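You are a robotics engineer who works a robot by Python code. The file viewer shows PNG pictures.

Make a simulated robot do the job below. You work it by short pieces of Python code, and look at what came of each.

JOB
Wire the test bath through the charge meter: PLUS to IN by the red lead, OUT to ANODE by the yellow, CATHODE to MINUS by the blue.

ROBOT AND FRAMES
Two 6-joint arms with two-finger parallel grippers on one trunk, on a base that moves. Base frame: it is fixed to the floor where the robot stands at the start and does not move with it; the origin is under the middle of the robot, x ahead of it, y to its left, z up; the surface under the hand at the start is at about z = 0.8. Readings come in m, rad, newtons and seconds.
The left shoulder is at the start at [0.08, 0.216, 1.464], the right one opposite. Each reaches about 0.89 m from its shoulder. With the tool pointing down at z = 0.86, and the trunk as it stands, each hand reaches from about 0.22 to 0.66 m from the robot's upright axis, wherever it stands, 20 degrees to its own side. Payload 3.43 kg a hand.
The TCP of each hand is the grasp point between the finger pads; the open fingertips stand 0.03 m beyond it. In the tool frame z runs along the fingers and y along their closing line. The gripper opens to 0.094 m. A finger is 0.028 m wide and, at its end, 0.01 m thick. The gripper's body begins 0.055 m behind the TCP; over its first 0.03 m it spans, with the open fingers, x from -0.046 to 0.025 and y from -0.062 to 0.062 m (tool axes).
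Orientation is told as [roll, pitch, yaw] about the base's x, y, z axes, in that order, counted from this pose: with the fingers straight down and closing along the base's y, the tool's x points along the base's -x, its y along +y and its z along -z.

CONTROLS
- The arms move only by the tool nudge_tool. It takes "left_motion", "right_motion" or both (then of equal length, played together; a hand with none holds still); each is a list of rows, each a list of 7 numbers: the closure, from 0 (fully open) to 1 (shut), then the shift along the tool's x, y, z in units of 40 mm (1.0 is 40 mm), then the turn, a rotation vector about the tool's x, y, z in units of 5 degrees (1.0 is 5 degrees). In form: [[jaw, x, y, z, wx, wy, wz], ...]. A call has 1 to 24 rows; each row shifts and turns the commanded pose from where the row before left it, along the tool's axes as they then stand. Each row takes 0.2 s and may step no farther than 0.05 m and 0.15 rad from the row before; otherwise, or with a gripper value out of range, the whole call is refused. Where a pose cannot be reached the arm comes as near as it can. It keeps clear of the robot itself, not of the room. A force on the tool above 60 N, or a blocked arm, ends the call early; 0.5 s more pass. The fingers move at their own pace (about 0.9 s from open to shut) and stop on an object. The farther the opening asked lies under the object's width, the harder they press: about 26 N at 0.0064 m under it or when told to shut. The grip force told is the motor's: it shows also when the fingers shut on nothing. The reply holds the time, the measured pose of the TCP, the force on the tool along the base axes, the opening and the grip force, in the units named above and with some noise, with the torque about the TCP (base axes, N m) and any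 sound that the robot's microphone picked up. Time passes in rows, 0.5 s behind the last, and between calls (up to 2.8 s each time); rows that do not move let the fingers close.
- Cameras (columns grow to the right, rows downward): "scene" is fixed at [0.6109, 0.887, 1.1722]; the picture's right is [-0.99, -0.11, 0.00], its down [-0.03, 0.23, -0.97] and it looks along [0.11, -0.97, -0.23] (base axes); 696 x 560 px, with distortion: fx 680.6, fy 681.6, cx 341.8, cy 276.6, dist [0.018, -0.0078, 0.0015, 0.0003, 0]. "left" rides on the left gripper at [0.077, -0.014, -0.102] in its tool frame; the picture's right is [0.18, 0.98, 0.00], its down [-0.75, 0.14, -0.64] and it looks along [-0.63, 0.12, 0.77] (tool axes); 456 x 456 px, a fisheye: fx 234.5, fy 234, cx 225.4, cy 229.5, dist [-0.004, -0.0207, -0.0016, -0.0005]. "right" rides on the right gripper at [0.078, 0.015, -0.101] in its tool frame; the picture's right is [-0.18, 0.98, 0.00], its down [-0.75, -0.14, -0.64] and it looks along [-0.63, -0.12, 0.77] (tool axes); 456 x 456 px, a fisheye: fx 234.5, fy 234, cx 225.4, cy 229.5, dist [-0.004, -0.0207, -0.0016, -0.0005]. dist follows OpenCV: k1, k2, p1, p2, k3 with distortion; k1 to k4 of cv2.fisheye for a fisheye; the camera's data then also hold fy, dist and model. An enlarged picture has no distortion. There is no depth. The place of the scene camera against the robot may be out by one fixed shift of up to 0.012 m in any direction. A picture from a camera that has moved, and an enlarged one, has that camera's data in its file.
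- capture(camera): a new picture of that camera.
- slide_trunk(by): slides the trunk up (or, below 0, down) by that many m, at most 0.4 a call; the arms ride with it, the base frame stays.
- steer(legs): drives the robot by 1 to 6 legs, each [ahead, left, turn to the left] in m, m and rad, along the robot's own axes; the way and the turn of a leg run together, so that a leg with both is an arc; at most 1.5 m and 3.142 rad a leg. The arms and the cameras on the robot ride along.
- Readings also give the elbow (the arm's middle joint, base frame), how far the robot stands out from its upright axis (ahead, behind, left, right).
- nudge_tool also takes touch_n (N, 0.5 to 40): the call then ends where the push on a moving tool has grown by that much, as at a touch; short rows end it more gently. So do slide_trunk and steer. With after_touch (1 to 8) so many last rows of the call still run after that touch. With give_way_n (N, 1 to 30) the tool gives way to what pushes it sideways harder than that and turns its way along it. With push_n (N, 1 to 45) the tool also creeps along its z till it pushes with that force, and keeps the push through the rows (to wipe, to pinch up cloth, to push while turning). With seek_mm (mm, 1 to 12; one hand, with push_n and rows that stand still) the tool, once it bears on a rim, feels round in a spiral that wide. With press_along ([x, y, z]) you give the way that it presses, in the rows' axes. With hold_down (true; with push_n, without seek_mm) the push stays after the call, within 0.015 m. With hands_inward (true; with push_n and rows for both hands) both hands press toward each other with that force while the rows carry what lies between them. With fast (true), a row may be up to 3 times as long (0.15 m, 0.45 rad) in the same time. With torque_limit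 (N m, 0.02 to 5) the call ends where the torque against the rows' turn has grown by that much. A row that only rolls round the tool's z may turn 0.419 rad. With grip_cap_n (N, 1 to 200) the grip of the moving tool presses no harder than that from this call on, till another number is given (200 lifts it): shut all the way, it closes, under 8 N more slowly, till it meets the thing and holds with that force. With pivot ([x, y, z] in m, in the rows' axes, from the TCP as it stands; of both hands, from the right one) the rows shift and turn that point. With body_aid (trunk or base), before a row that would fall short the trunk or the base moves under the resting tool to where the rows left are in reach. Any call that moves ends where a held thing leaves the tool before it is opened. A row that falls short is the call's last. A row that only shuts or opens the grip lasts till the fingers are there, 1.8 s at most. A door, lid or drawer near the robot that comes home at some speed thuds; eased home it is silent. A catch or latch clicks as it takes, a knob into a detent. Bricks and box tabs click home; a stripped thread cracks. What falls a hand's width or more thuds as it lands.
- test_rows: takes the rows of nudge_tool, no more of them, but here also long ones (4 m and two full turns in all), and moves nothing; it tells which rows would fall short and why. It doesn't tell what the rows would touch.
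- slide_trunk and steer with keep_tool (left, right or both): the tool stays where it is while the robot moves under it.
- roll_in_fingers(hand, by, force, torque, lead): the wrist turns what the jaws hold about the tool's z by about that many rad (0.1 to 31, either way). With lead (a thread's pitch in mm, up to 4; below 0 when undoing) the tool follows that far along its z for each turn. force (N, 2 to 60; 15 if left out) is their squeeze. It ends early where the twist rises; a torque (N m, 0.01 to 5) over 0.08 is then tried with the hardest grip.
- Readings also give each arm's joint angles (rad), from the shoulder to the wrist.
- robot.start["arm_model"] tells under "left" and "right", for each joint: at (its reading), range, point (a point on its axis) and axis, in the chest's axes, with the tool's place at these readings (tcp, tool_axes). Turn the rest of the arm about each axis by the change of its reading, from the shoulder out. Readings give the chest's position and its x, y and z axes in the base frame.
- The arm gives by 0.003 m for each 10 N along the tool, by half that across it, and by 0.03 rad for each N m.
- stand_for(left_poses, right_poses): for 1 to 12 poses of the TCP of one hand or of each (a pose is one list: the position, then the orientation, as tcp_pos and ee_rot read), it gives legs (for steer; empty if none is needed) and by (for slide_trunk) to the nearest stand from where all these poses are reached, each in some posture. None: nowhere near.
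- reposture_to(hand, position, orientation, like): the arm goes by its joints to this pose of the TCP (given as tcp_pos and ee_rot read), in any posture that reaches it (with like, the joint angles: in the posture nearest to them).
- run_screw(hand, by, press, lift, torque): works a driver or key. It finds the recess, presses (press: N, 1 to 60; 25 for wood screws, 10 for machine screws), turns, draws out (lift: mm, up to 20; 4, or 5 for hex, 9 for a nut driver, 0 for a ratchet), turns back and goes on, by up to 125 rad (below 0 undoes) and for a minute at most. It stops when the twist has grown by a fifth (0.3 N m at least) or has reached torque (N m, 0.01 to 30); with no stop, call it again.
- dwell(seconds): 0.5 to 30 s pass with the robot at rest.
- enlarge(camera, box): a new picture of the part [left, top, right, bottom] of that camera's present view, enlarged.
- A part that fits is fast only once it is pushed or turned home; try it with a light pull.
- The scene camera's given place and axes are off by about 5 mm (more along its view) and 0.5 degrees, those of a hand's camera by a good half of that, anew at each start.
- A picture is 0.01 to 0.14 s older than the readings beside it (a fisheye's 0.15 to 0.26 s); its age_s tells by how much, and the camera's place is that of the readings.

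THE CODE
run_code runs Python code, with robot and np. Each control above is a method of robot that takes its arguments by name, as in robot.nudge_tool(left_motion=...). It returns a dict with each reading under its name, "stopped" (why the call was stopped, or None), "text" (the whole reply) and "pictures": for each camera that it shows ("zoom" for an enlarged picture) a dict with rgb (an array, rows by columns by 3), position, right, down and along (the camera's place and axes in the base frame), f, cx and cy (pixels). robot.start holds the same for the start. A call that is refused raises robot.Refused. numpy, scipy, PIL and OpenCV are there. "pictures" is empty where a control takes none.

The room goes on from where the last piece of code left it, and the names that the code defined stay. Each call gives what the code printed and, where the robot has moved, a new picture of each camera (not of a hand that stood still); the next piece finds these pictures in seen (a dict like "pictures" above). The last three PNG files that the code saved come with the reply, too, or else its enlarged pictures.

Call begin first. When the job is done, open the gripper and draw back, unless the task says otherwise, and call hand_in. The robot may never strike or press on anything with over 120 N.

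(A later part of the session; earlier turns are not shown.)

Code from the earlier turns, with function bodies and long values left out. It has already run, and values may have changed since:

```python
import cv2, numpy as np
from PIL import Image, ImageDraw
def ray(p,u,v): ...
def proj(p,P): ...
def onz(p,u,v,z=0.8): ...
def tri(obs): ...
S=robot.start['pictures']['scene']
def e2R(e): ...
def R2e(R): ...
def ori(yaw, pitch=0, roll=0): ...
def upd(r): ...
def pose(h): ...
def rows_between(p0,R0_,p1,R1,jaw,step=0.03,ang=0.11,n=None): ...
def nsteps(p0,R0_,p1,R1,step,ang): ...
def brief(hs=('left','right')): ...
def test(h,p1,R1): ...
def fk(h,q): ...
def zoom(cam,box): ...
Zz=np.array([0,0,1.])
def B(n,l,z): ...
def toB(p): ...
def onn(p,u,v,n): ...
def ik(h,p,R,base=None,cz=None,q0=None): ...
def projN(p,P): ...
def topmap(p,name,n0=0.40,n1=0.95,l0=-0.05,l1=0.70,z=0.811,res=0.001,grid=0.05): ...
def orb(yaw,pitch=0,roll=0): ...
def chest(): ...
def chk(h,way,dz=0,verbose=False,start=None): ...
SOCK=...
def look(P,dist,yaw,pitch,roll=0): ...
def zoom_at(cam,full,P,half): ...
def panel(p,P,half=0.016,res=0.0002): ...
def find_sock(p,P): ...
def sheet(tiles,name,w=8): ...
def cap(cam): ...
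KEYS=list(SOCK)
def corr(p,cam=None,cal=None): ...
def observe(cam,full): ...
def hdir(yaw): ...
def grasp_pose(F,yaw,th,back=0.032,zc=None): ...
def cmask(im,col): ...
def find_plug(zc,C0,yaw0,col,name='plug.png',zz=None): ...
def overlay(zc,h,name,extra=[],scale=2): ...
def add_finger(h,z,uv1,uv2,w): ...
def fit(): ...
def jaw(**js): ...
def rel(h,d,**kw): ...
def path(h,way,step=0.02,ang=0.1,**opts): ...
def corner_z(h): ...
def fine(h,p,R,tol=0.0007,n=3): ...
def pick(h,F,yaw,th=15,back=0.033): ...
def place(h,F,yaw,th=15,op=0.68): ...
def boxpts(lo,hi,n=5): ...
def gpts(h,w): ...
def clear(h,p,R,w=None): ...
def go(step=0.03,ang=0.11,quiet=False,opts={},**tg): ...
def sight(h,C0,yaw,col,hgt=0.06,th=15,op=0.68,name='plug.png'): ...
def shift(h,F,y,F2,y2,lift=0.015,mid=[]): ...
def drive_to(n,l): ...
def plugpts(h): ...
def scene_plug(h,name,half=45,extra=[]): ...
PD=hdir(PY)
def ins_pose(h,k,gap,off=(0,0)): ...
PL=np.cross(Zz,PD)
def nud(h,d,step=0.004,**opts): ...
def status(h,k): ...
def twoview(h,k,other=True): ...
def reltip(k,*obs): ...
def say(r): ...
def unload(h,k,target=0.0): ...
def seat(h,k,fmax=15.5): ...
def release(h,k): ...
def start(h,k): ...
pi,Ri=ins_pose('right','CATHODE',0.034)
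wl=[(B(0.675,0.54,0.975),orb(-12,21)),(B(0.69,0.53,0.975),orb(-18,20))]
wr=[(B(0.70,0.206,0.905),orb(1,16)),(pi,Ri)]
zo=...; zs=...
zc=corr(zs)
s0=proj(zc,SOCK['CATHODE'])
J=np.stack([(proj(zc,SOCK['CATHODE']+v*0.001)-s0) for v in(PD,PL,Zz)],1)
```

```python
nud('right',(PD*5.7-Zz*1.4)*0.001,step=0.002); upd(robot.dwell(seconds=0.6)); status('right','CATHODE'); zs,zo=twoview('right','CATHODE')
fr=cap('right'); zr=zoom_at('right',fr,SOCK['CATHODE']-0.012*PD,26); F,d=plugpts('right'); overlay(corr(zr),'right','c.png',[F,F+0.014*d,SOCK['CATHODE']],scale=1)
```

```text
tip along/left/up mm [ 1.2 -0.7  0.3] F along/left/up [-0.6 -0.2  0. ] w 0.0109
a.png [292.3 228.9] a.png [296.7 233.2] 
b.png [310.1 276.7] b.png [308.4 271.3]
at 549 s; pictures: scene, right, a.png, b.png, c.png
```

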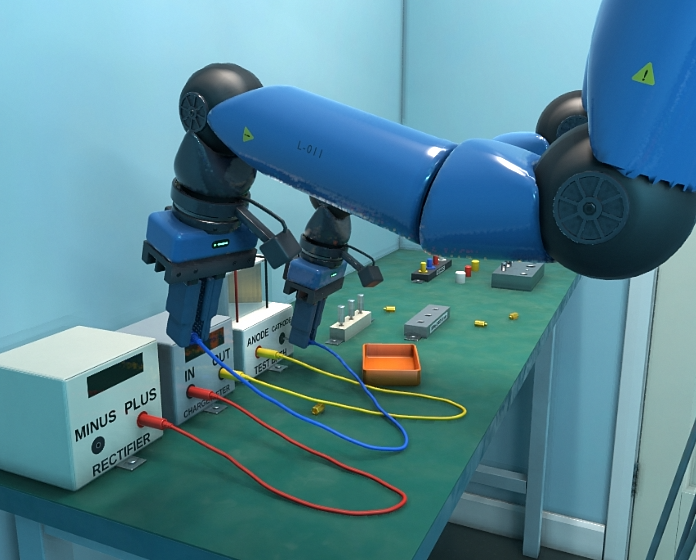

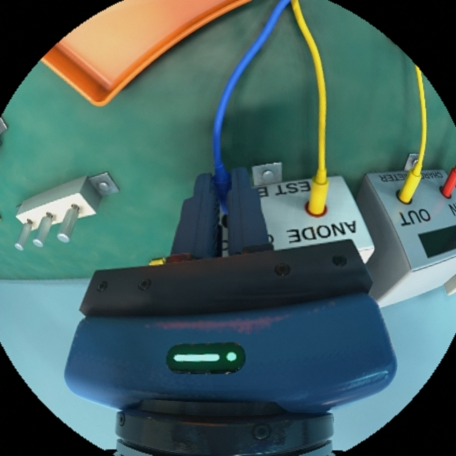

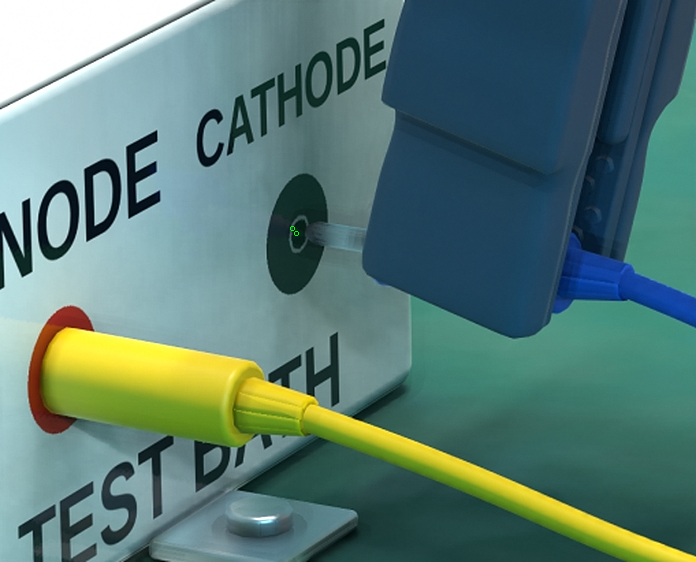

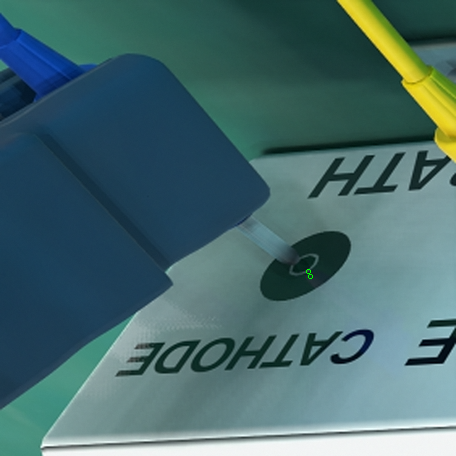

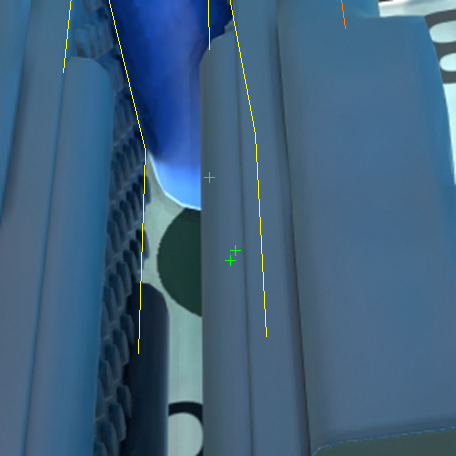

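```python
x=reltip('CATHODE',(zs,(316,234),(299,233)),(zo,(288,256),(305,264)))
if start('right','CATHODE'): seat('right','CATHODE',14.5)
zs,zo=twoview('right','CATHODE')
```

```text
tip along/left/up mm [-1.66 -2.43 -0.65] res [ 0.14 -0.01  0.11  0.06]
["stopped in row 8 (right hand): the force on the tool changed by as much as was asked; the commanded pose now lies on the row's line, as far along as the tool got"]
tip along/left/up mm [ 7.  -0.7 -0.7] F along/left/up [-1.8  2.8  0.5] w 0.0109
advanced 5.8
a.png [258.9 229.5] a.png [296.7 233.2] 
b.png [339.8 292.5] b.png [309.5 270.7]
at 552 s; pictures: scene, right, a.png, b.png
```

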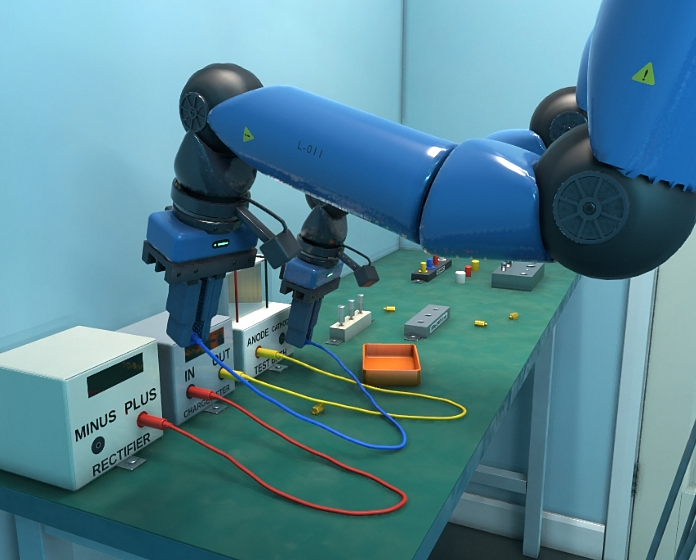

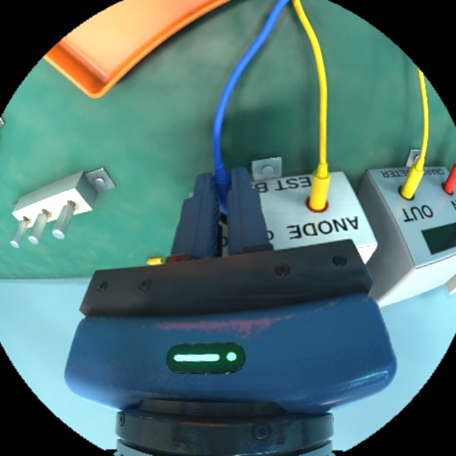

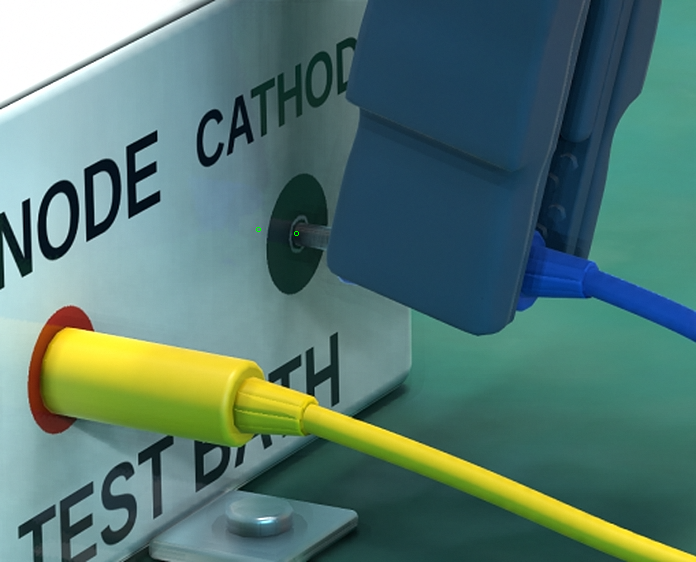

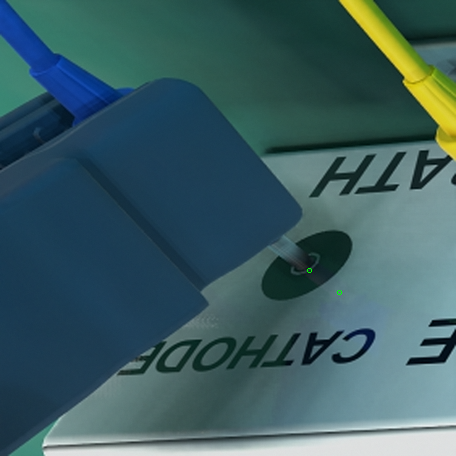

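```python
seat('right','CATHODE',14.5); zs,zo=twoview('right','CATHODE')
```

```text
tip along/left/up mm [ 9.4 -0.3  0.6] F along/left/up [-3.   2.2  2.7] w 0.0109
tip along/left/up mm [ 9.7 -0.5  0.2] F along/left/up [-5.6  1.2  1. ] w 0.0109
tip along/left/up mm [10.  -0.2 -0.9] F along/left/up [-8.6  0.5  2.5] w 0.0109
tip along/left/up mm [11.1 -0.5 -0.1] F along/left/up [-10.4   1.1   3. ] w 0.0109
['heard: snap']
tip along/left/up mm [15.3 -0.8 -0.8] F along/left/up [-8.1  2.7  2.5] w 0.0109
tip along/left/up mm [15.6 -0.8 -0.8] F along/left/up [-11.    1.2   3.9] w 0.0109
tip along/left/up mm [15.6 -0.9 -0.8] F along/left/up [-17.1   0.3   5.2] w 0.0109
a.png [209.7 222.3] a.png [296.7 233.2] 
b.png [378. 328.] b.png [310.3 278.3]
at 563 s; pictures: scene, right, a.png, b.png
```

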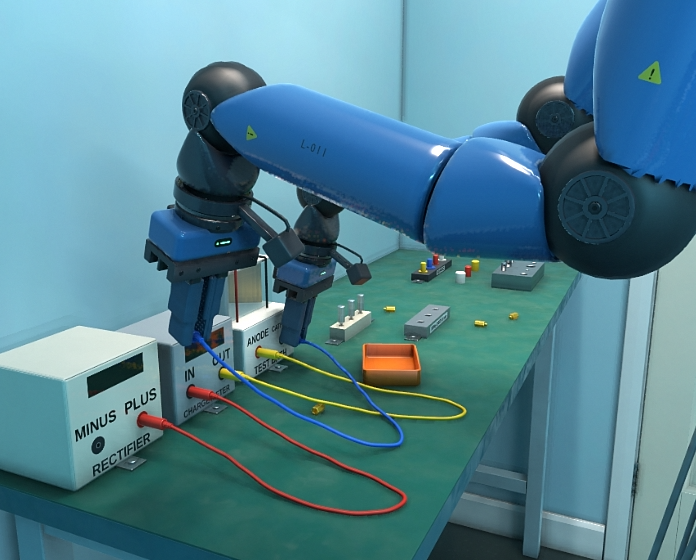

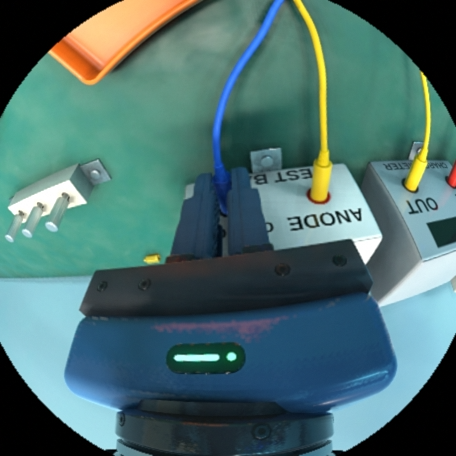

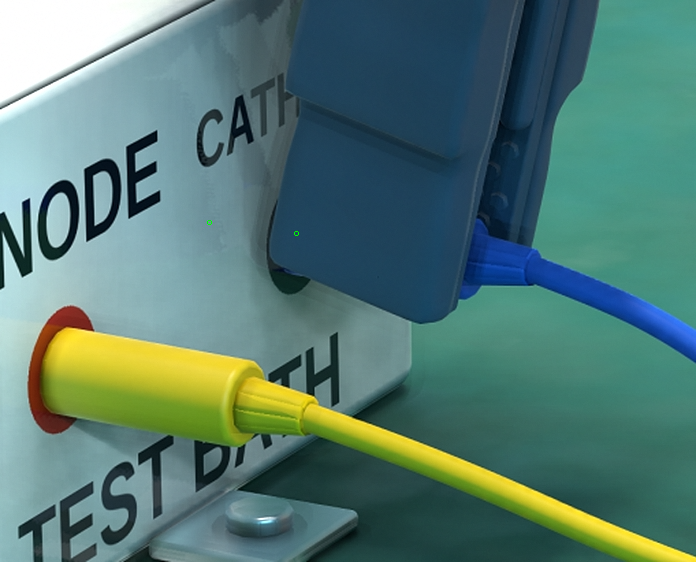

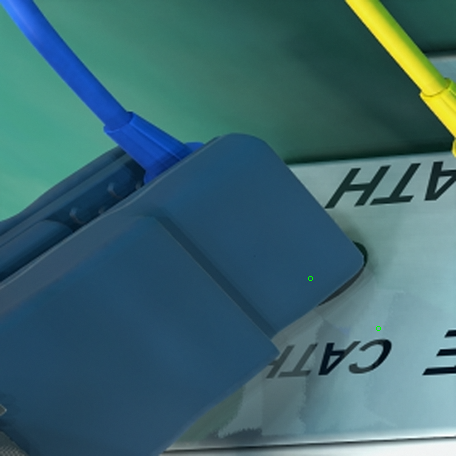

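```python
release('right','CATHODE'); Image.open('a.png').save('c.png')
pi,Ri=ins_pose('left','MINUS',0.034); print(clear('left',pi,Ri),clear('left',*ins_pose('left','MINUS',-0.002)))
wl=[(B(0.70,0.57,0.93),orb(-3,17)),(pi,Ri)]; wr=[(B(0.70,0.25,0.97),orb(3,20)),(B(0.69,0.355,0.97),orb(10,22))]
print(clear('right',*wr[0]),clear('right',*wr[1]))
if chk('left',wl+[ins_pose('left','MINUS',-0.012)]) and chk('right',wr):
    for a,b in zip(wl,wr): go(left=a,right=b,step=0.01,ang=0.05,quiet=True)
    fine('left',pi,Ri); nud('left',PD*0.014); upd(robot.dwell(seconds=0.6)); status('left','MINUS'); zs,zo=twoview('left','MINUS')
```

```text
tip along/left/up mm [15.6 -1.  -0.8] F along/left/up [-10.4   1.5   4.1] w 0.0109
tip along/left/up mm [15.6 -0.9 -0.8] F along/left/up [-4.3  1.2  0.5] w 0.0109
tip along/left/up mm [15.6 -1.  -0.8] F along/left/up [-1.3  2.6 -1.7] w 0.0109
tip along/left/up mm [15.5 -0.9 -0.7] F along/left/up [-1.6  0.7  1.1] w 0.0109
tip along/left/up mm [15.5 -0.9 -0.7] F along/left/up [ 0.5 -2.3  0.7] w 0.0109
right p [ 0.7834 -0.0648  0.862 ] e [ -0.3 -14.7 -19.3] F [1.0, 0.0, 0.6] M [0.02, 0.0, 0.0] w 0.028 g 0.0 q [-0.066, 0.435, 0.0, 0.962, -0.021, -1.14, 0.058]
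t 569.7 stopped None base [0.2618, 0.3234, -0.352] chest [0.2605, 0.3231, 1.4644]
('rect', 0.0327, 0.0295) ('rect', 0.0045, 0.0295)
('tank', 0.0804, 0.136) ('meter', 0.0726, 0.1359)
tip along/left/up mm [-7.6 -1.4  1.8] F along/left/up [ 0.  -0.4  0.3] w 0.0112
a.png [334.4 205.2] a.png [268.5 211.8] 
b.png [171.3 228.6] b.png [143.5 257.1]
at 582 s; pictures: scene, right, left, c.png, a.png, b.png
```

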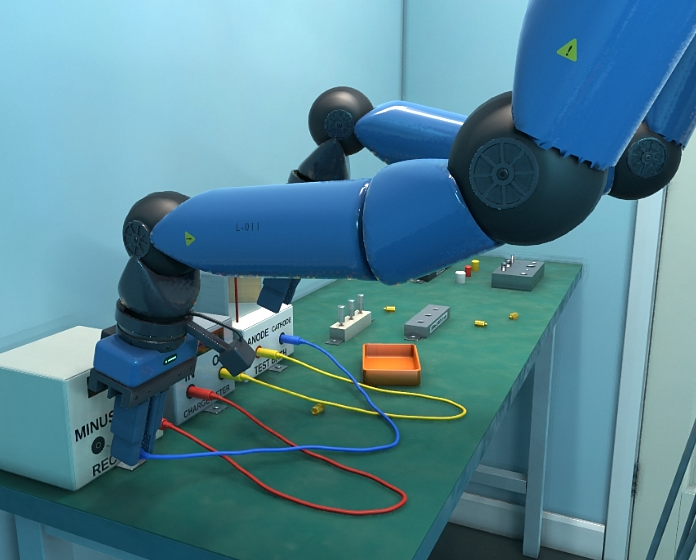

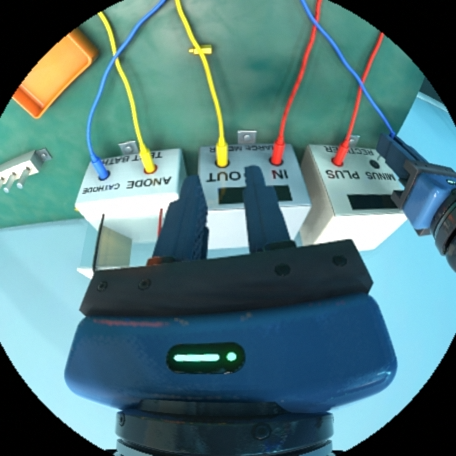

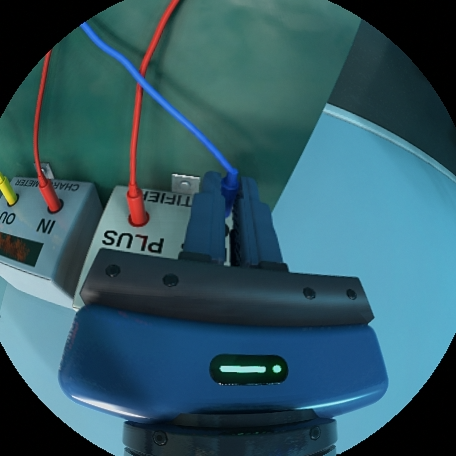

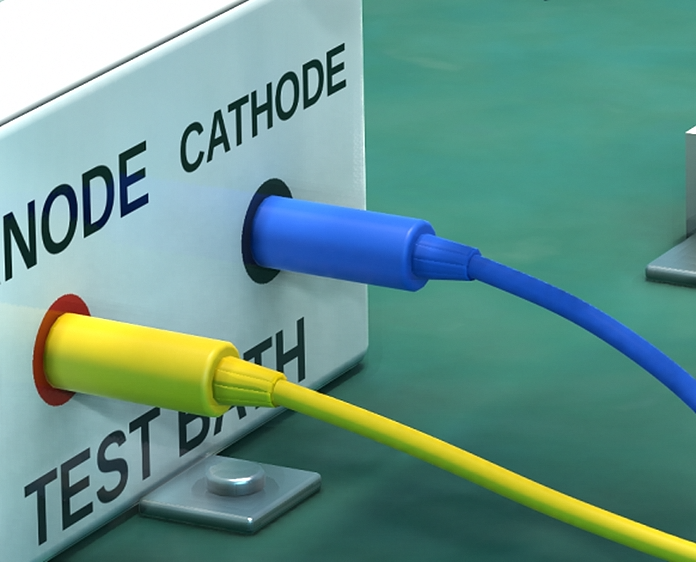

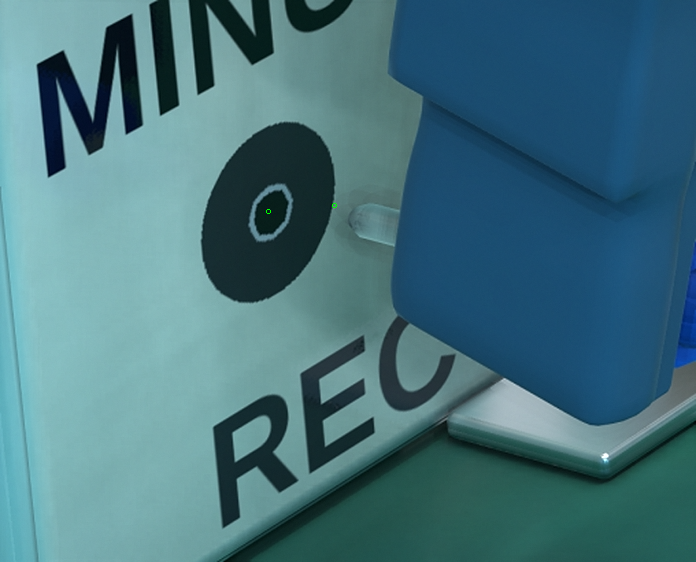

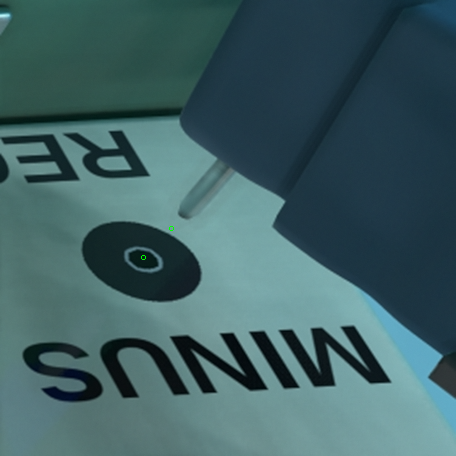

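```python
x=reltip('MINUS',(zs,(367,221),(271,212)),(zo,(187,210),(144,260)))
nud('left',(PD*(-5-x[0])-PL*x[1]-Zz*x[2])*0.001,step=0.002); upd(robot.dwell(seconds=0.6)); status('left','MINUS'); zs,zo=twoview('left','MINUS')
```

```text
tip along/left/up mm [-11.7   -1.27   1.04] res [-0.02 -0.02 -0.01 -0.03]
tip along/left/up mm [-1.2  0.3 -0.8] F along/left/up [0.4 0.4 1.2] w 0.0112
a.png [275.9 223.3] a.png [268.5 211.8] 
b.png [148.3 247.6] b.png [143.5 257.3]
at 584 s; pictures: scene, left, a.png, b.png
```

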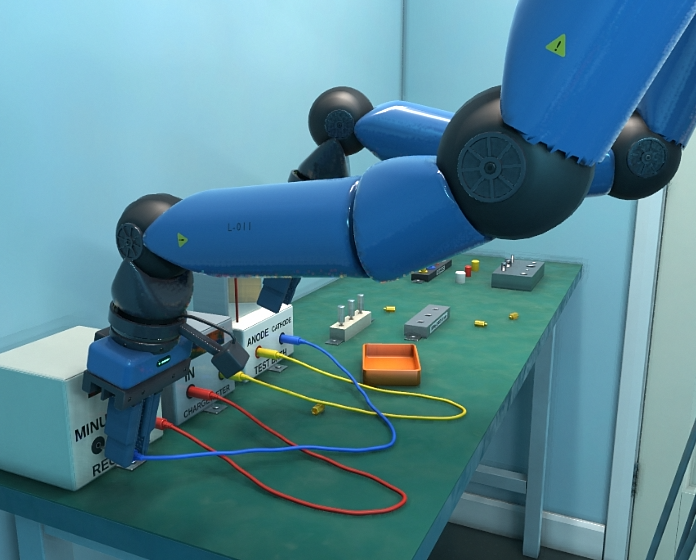

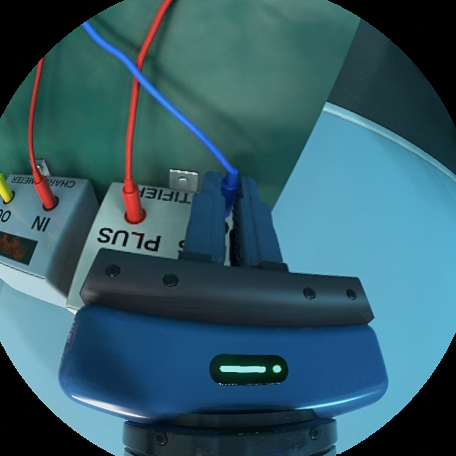

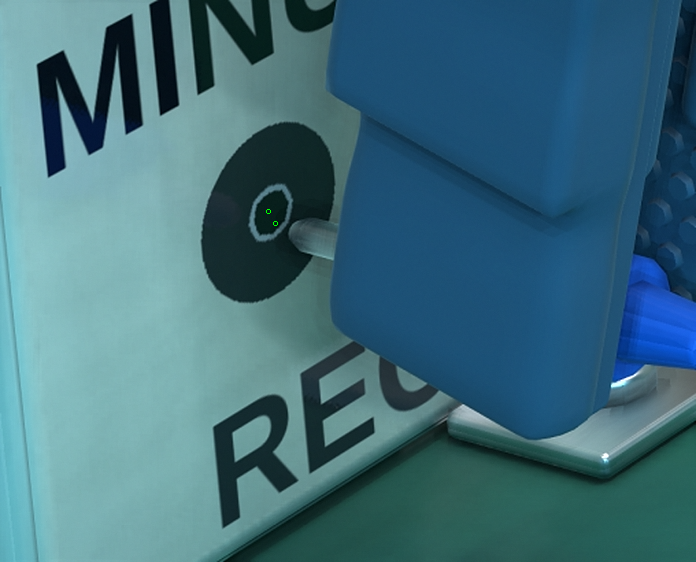

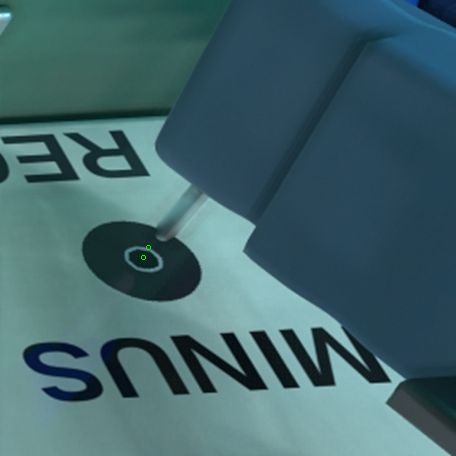

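```python
x=reltip('MINUS',(zs,(308,236),(271,212)),(zo,(164,233),(144,260)))
nud('left',(PD*0.7-PL*x[1]-Zz*x[2])*0.001,step=0.002); upd(robot.dwell(seconds=0.6)); status('left','MINUS'); zs,zo=twoview('left','MINUS')
```

```text
tip along/left/up mm [-4.99  0.37 -1.16] res [-0.15 -0.19 -0.05 -0.26]
tip along/left/up mm [ 0.6  0.7 -0.4] F along/left/up [-1.   0.3 -0.3] w 0.0112
a.png [259.5 217.8] a.png [268.5 211.8] 
b.png [144.5 257.5] b.png [143.6 257.1]
at 585 s; pictures: scene, a.png, b.png
```

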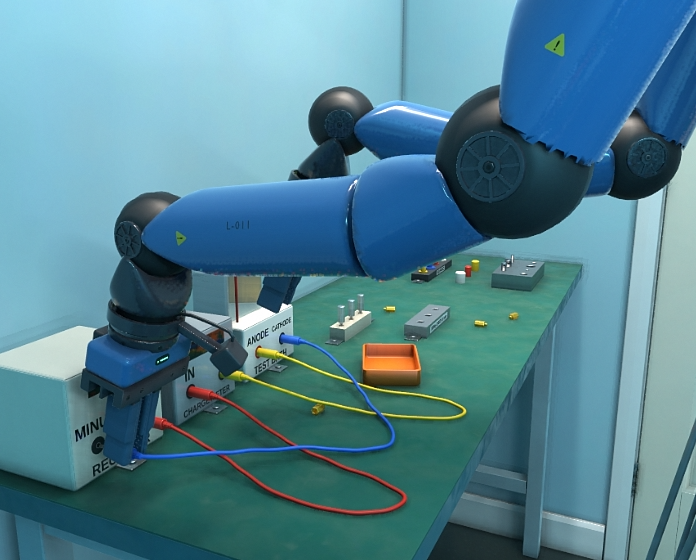

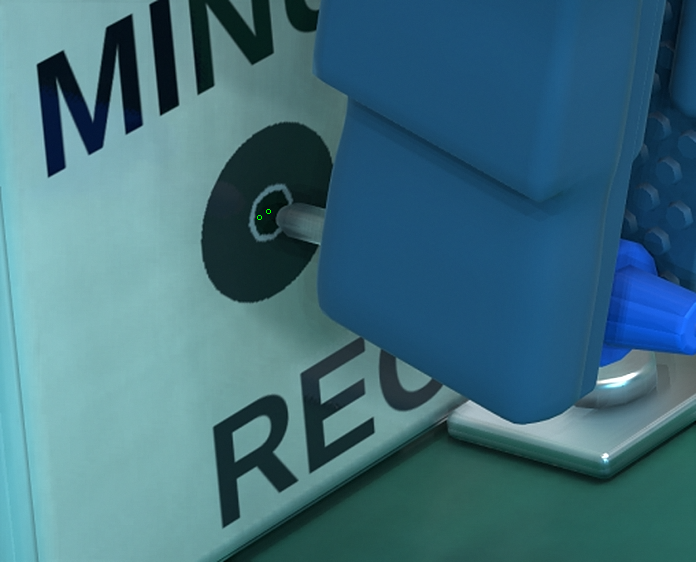

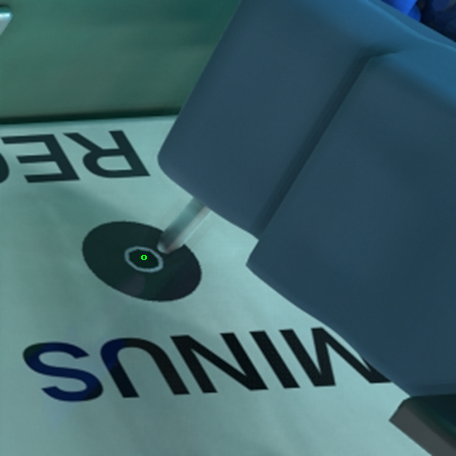

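```python
x=reltip('MINUS',(zs,(295,220),(271,212)),(zo,(166,244),(144,260)))
if np.abs(x[1:]).max()>0.45: nud('left',(-PL*x[1]-Zz*x[2])*0.0008)
ok=start('left','MINUS'); zs,zo=twoview('left','MINUS')
```

```text
tip along/left/up mm [-3.92  0.76  0.44] res [-0.07 -0.08 -0.02 -0.12]
tip along/left/up mm [ 5.6 -0.3  0. ] F along/left/up [-2.4  0.   0.1] w 0.0112
advanced 6.2
a.png [229.1 198.8] a.png [268.5 211.8] 
b.png [129.4 282.8] b.png [154.1 256.4]
at 588 s; pictures: scene, left, a.png, b.png
```

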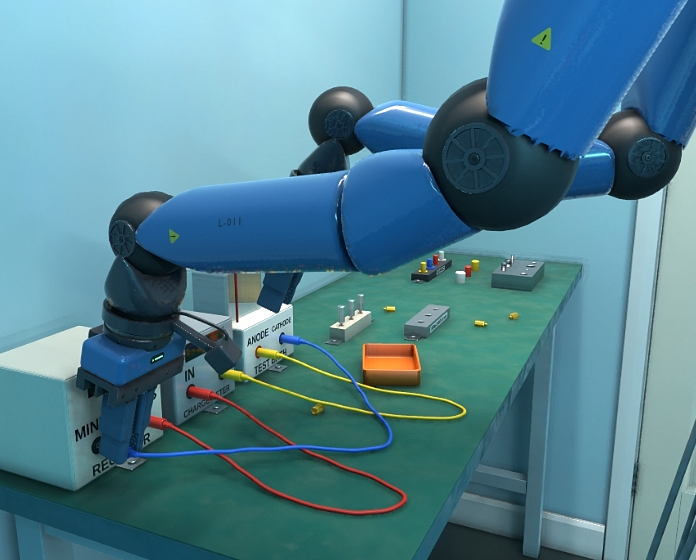

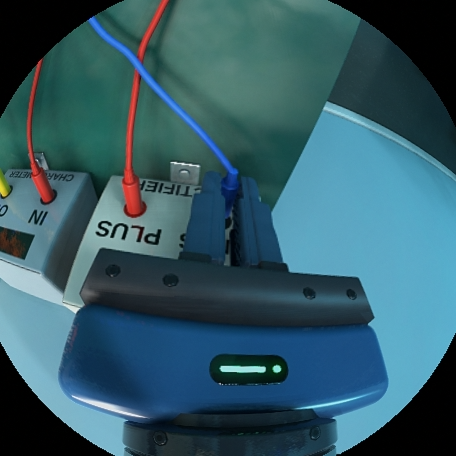

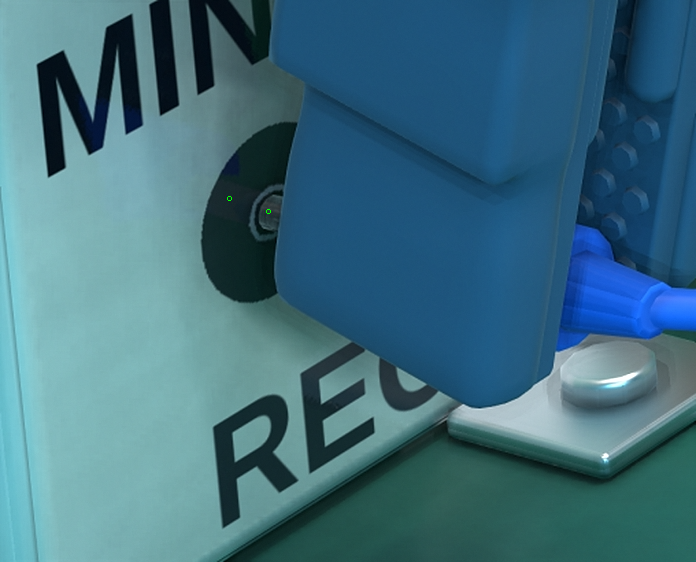

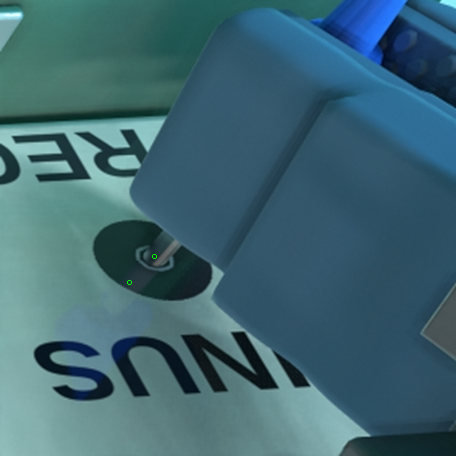

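```python
seat('left','MINUS',14.5); zs,zo=twoview('left','MINUS')
```

```text
tip along/left/up mm [ 8.9  0.  -0.4] F along/left/up [-3.  -0.6 -1.4] w 0.0112
tip along/left/up mm [10.3  1.2 -0. ] F along/left/up [-6.9 -0.8 -1.3] w 0.0112
tip along/left/up mm [11.3  0.1  0.6] F along/left/up [-10.3  -1.4   2.7] w 0.0112
tip along/left/up mm [14.7  0.8 -0.6] F along/left/up [-9.2 -0.8  2.5] w 0.0112
['heard: snap']
tip along/left/up mm [15.8  0.7  0.2] F along/left/up [-11.    1.5   1.3] w 0.0112
tip along/left/up mm [15.8  0.7  0.1] F along/left/up [-14.1   1.9   3.3] w 0.0112
tip along/left/up mm [15.8  0.7  0.1] F along/left/up [-17.8   0.    3.4] w 0.0112
a.png [146.3 182.5] a.png [268.5 211.8] 
b.png [ 93.2 331.4] b.png [149.  261.2]
at 599 s; pictures: scene, left, a.png, b.png
```

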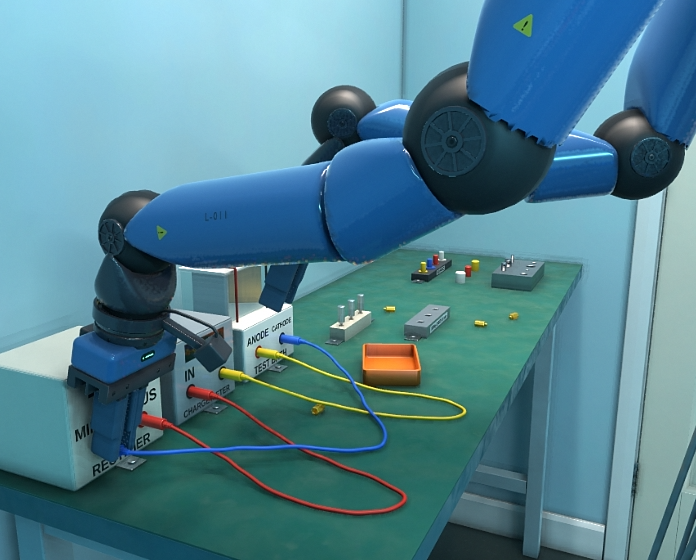

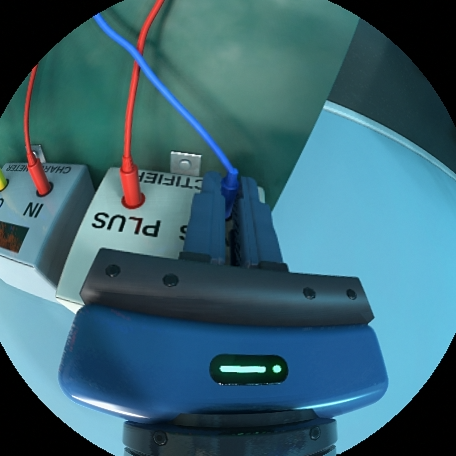

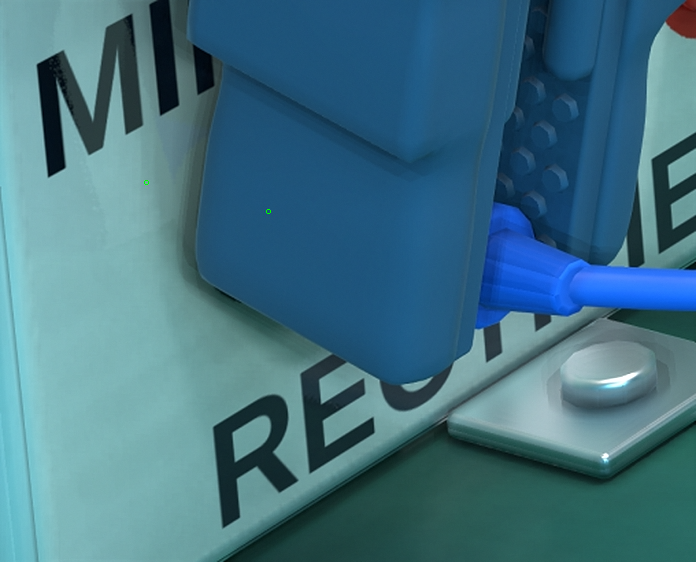

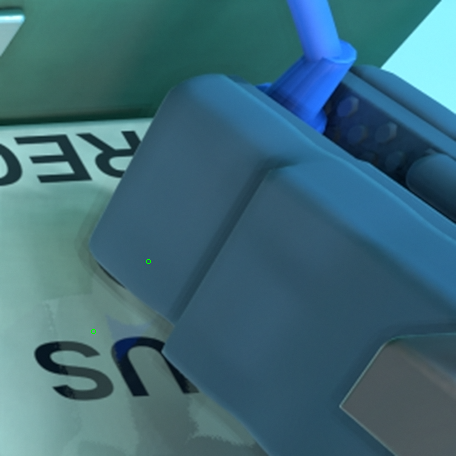

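```python
release('left','MINUS')
wl=[(B(0.70,0.57,1.02),orb(0,20)),(B(0.84,0.52,1.06),orb(0,18))]; wr=[(B(0.70,0.29,1.04),orb(0,22)),(B(0.84,0.25,1.08),orb(0,18))]
print([clear('left',*w) for w in wl],[clear('right',*w) for w in wr])
if chk('left',wl) and chk('right',wr):
    for a,b in zip(wl,wr): go(left=a,right=b,step=0.02,quiet=True)
    upd(robot.dwell(seconds=1.0)); fl=cap('left'); fr=cap('right'); T=[]
    for k in KEYS:
        h,f=('left',fl) if k in('MINUS','PLUS','IN') else('right',fr)
        z=zoom_at(h,f,SOCK[k]-0.015*PD,24); T.append(z['rgb'])
    sheet(T,'b.png',3)
```

```text
tip along/left/up mm [15.8  0.8  0.2] F along/left/up [-8.9  0.   3.3] w 0.0112
tip along/left/up mm [15.8  0.8  0.2] F along/left/up [-2.7 -1.4  0.4] w 0.0112
tip along/left/up mm [15.8  0.8  0.2] F along/left/up [-2.9 -2.   0.3] w 0.0112
tip along/left/up mm [15.8  0.8  0.2] F along/left/up [-0.6 -2.4 -1.6] w 0.0112
left p [0.9029 0.2883 0.8617] e [ -0.3 -15.4 -18.9] F [-0.5, -0.1, 0.0] M [0.0, 0.02, 0.03] w 0.0286 g 0.1 q [-0.054, 0.387, 0.0, 1.038, -0.017, -1.155, 0.08]
t 604.7 stopped None base [0.2618, 0.3234, -0.352] chest [0.2619, 0.3219, 1.4655]
[('rect', 0.0927, 0.186), ('wall', 0.0582, 0.2261)] [('tank', 0.0963, 0.2059), ('wall', 0.0582, 0.2461)]
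at 612 s; pictures: scene, right, left, a.png, b.png
```

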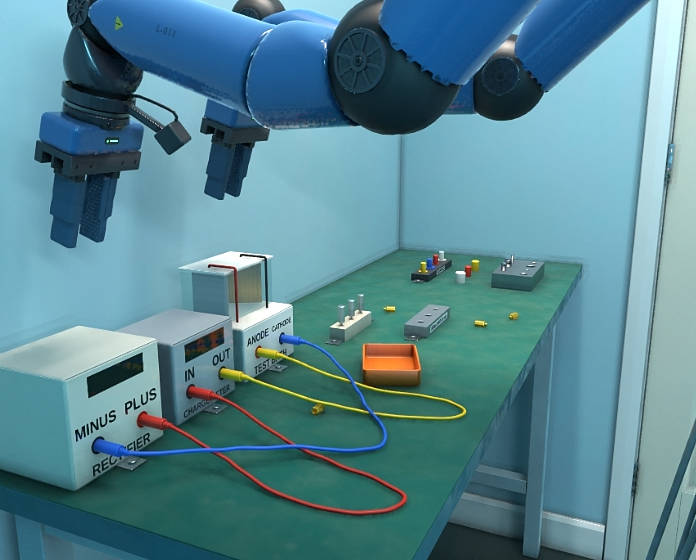

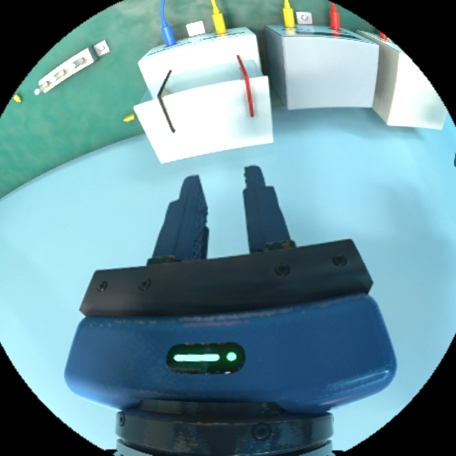

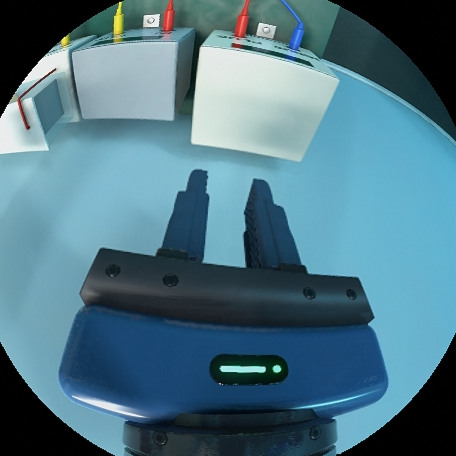

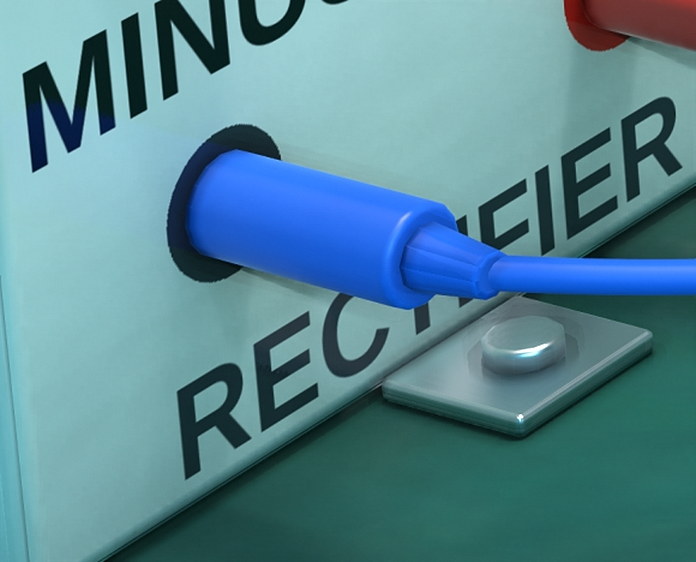

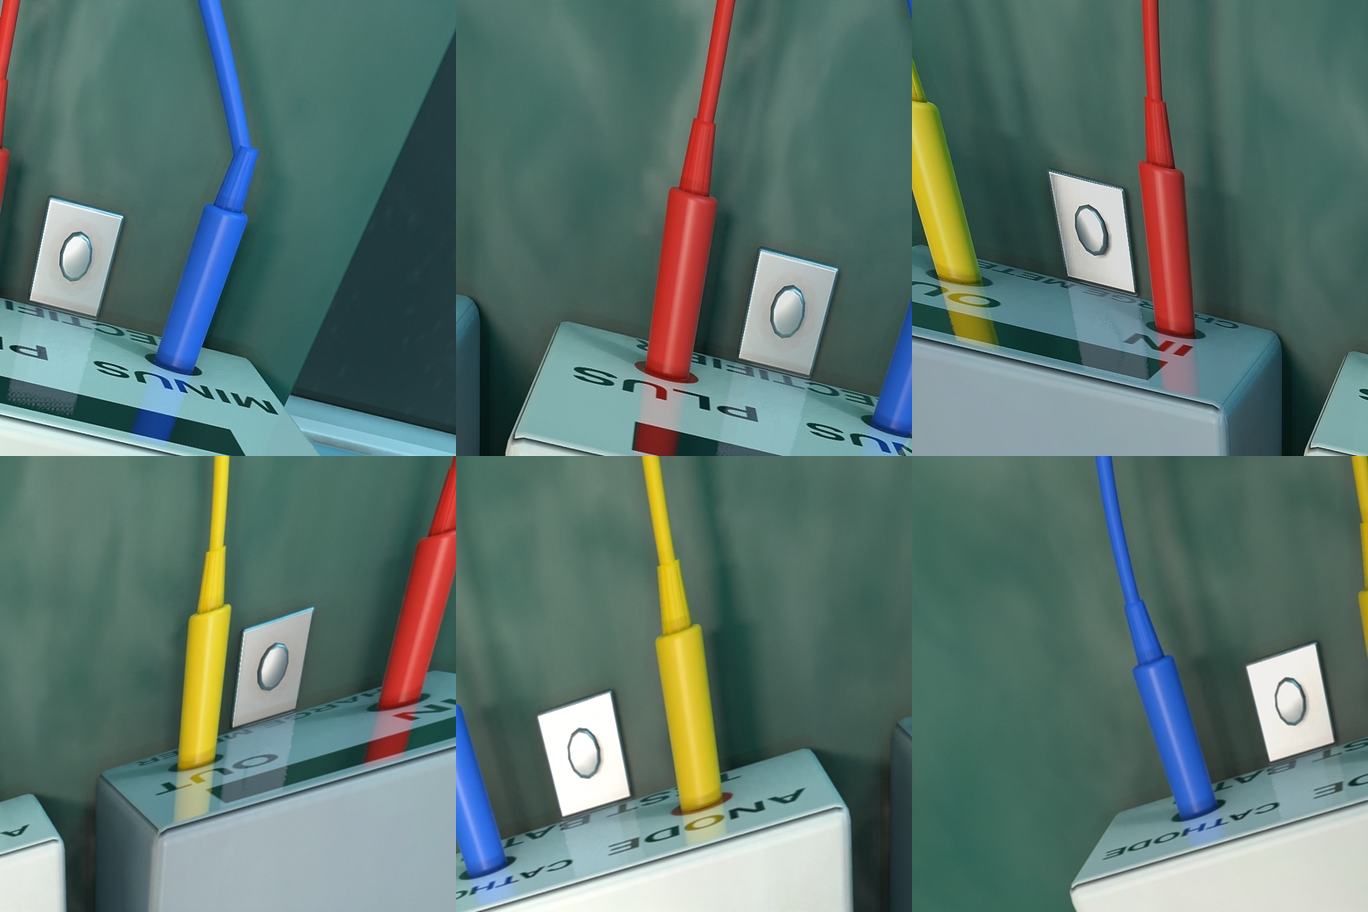

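```python
wl=[(B(0.63,0.60,1.16),orb(0,50))]; wr=[(B(0.63,0.18,1.16),orb(0,50))]
if chk('left',wl) and chk('right',wr): go(left=(*wl[0],0.0),right=(*wr[0],0.0),step=0.025)
upd(robot.steer(legs=[[-0.15,0,0]])); r=upd(robot.dwell(seconds=5)); say(r); brief()
S9=cap('scene'); box=(280,235,560,430)
a=Image.fromarray(S['rgb']).crop(box).resize((840,585),Image.BICUBIC); b=Image.fromarray(S9['rgb']).crop(box).resize((840,585),Image.BICUBIC)
Image.fromarray(np.vstack([np.array(a),np.array(b)])).save('a.png')
z=zoom('scene',[240,350,420,530]); Image.fromarray(z['rgb']).save('b.png')
z=zoom('scene',[60,300,320,490]); Image.fromarray(z['rgb']).save('c.png')
```

```text
left p [0.798  0.3519 1.1555] e [  0.  -50.1 -19.5] F [1.0, -0.2, 0.4] M [0.0, -0.01, 0.02] w 0.0941 g 0.0 q [-0.017, -0.115, 0.0, 2.423, -0.023, -1.431, 0.023]
right p [ 0.6548 -0.0448  1.1611] e [ -0.1 -50.2 -19.7] F [0.1, 0.1, 0.1] M [0.01, 0.0, -0.02] w 0.0941 g 0.1 q [-0.021, -0.093, 0.0, 2.428, -0.012, -1.459, 0.01]
t 614.9 stopped None base [0.2617, 0.3233, -0.352] chest [0.2621, 0.3218, 1.4655]
left p [0.6549 0.4032 1.1553] e [  0.1 -50.1 -19.7] F [-0.2, -0.2, 0.0] M [0.01, -0.03, -0.02] w 0.0941 g 0.0 q [-0.017, -0.115, 0.0, 2.421, -0.023, -1.433, 0.023]
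right p [0.5121 0.006  1.1627] e [  0.  -50.1 -19.7] F [0.1, -0.7, 0.1] M [0.04, -0.01, -0.01] w 0.0941 g 0.1 q [-0.023, -0.093, 0.0, 2.426, -0.012, -1.459, 0.01]
t 621.9 stopped None base [0.1237, 0.3728, -0.358] chest [0.1188, 0.3743, 1.4647]
at 622 s; pictures: scene, right, left, a.png, b.png, c.png
```

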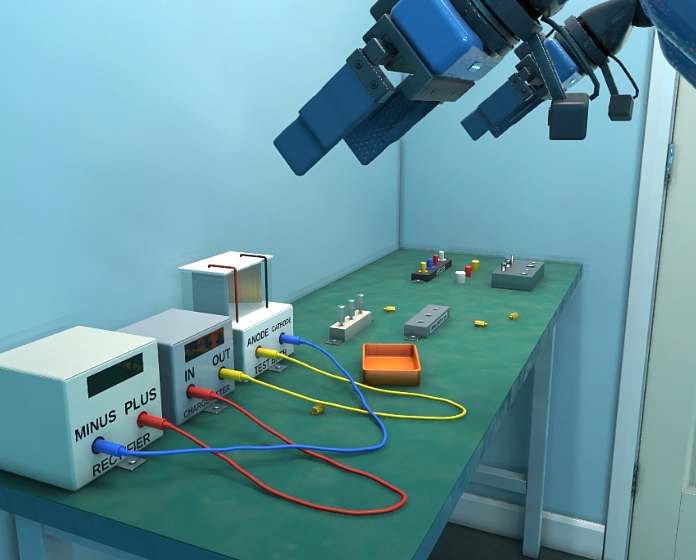

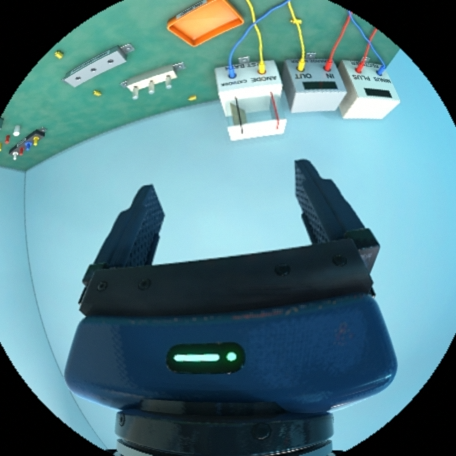

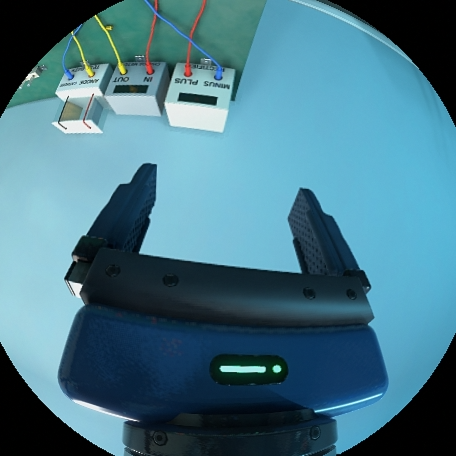

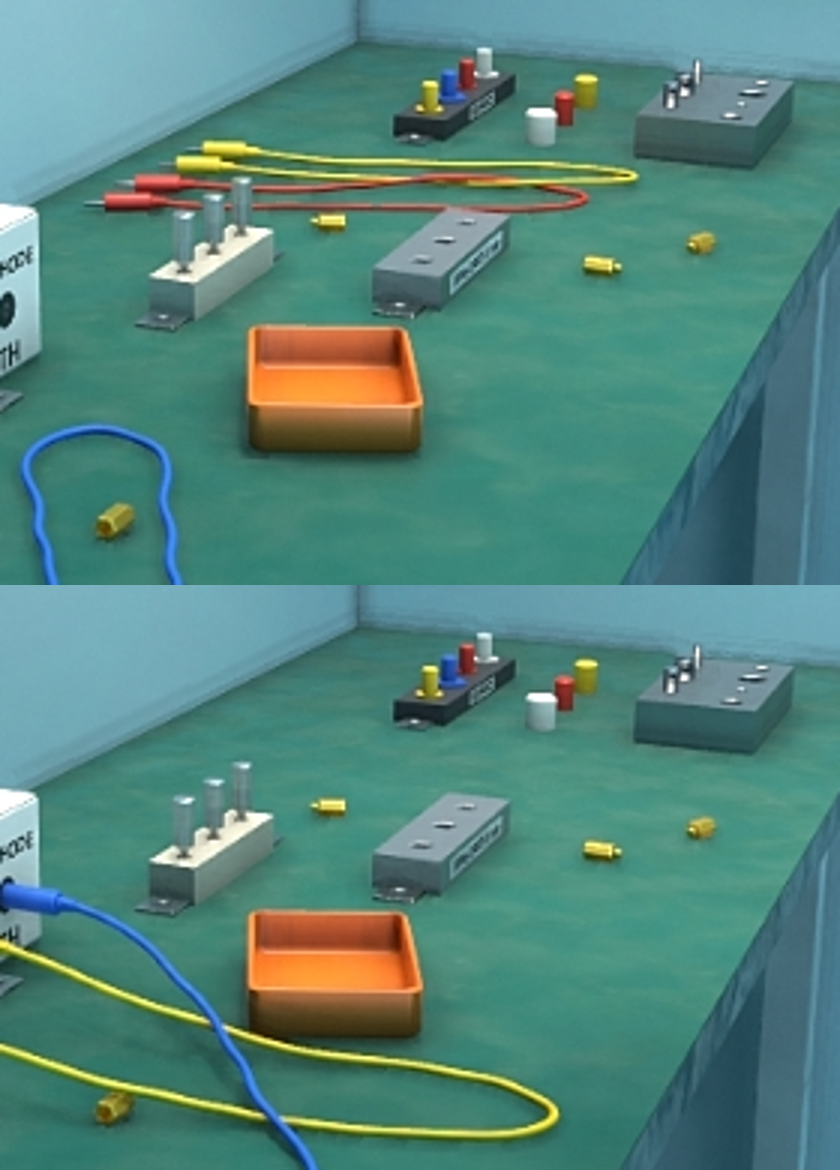

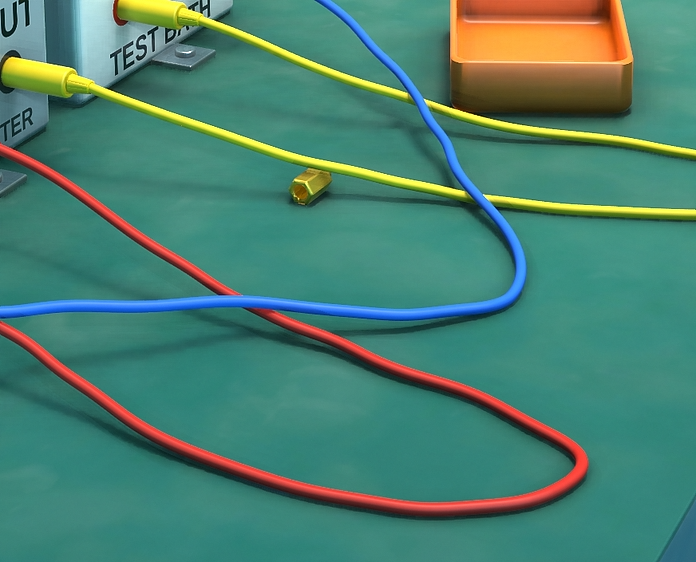

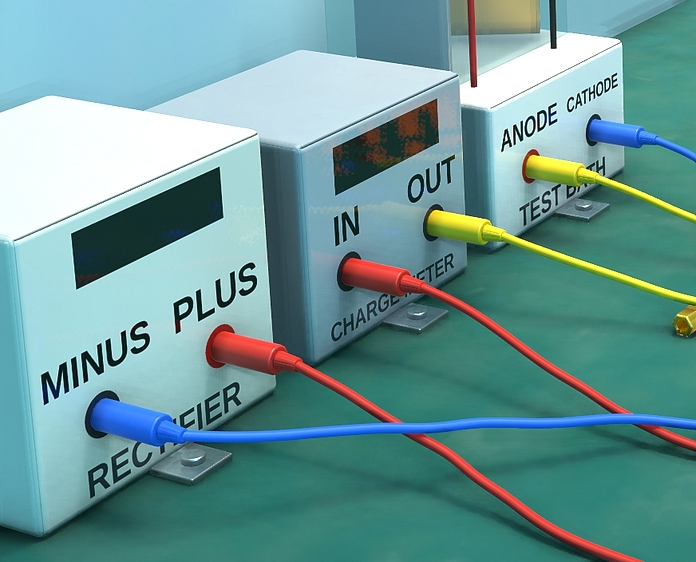

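Request:
hand_in()

```text
Handed in.
```

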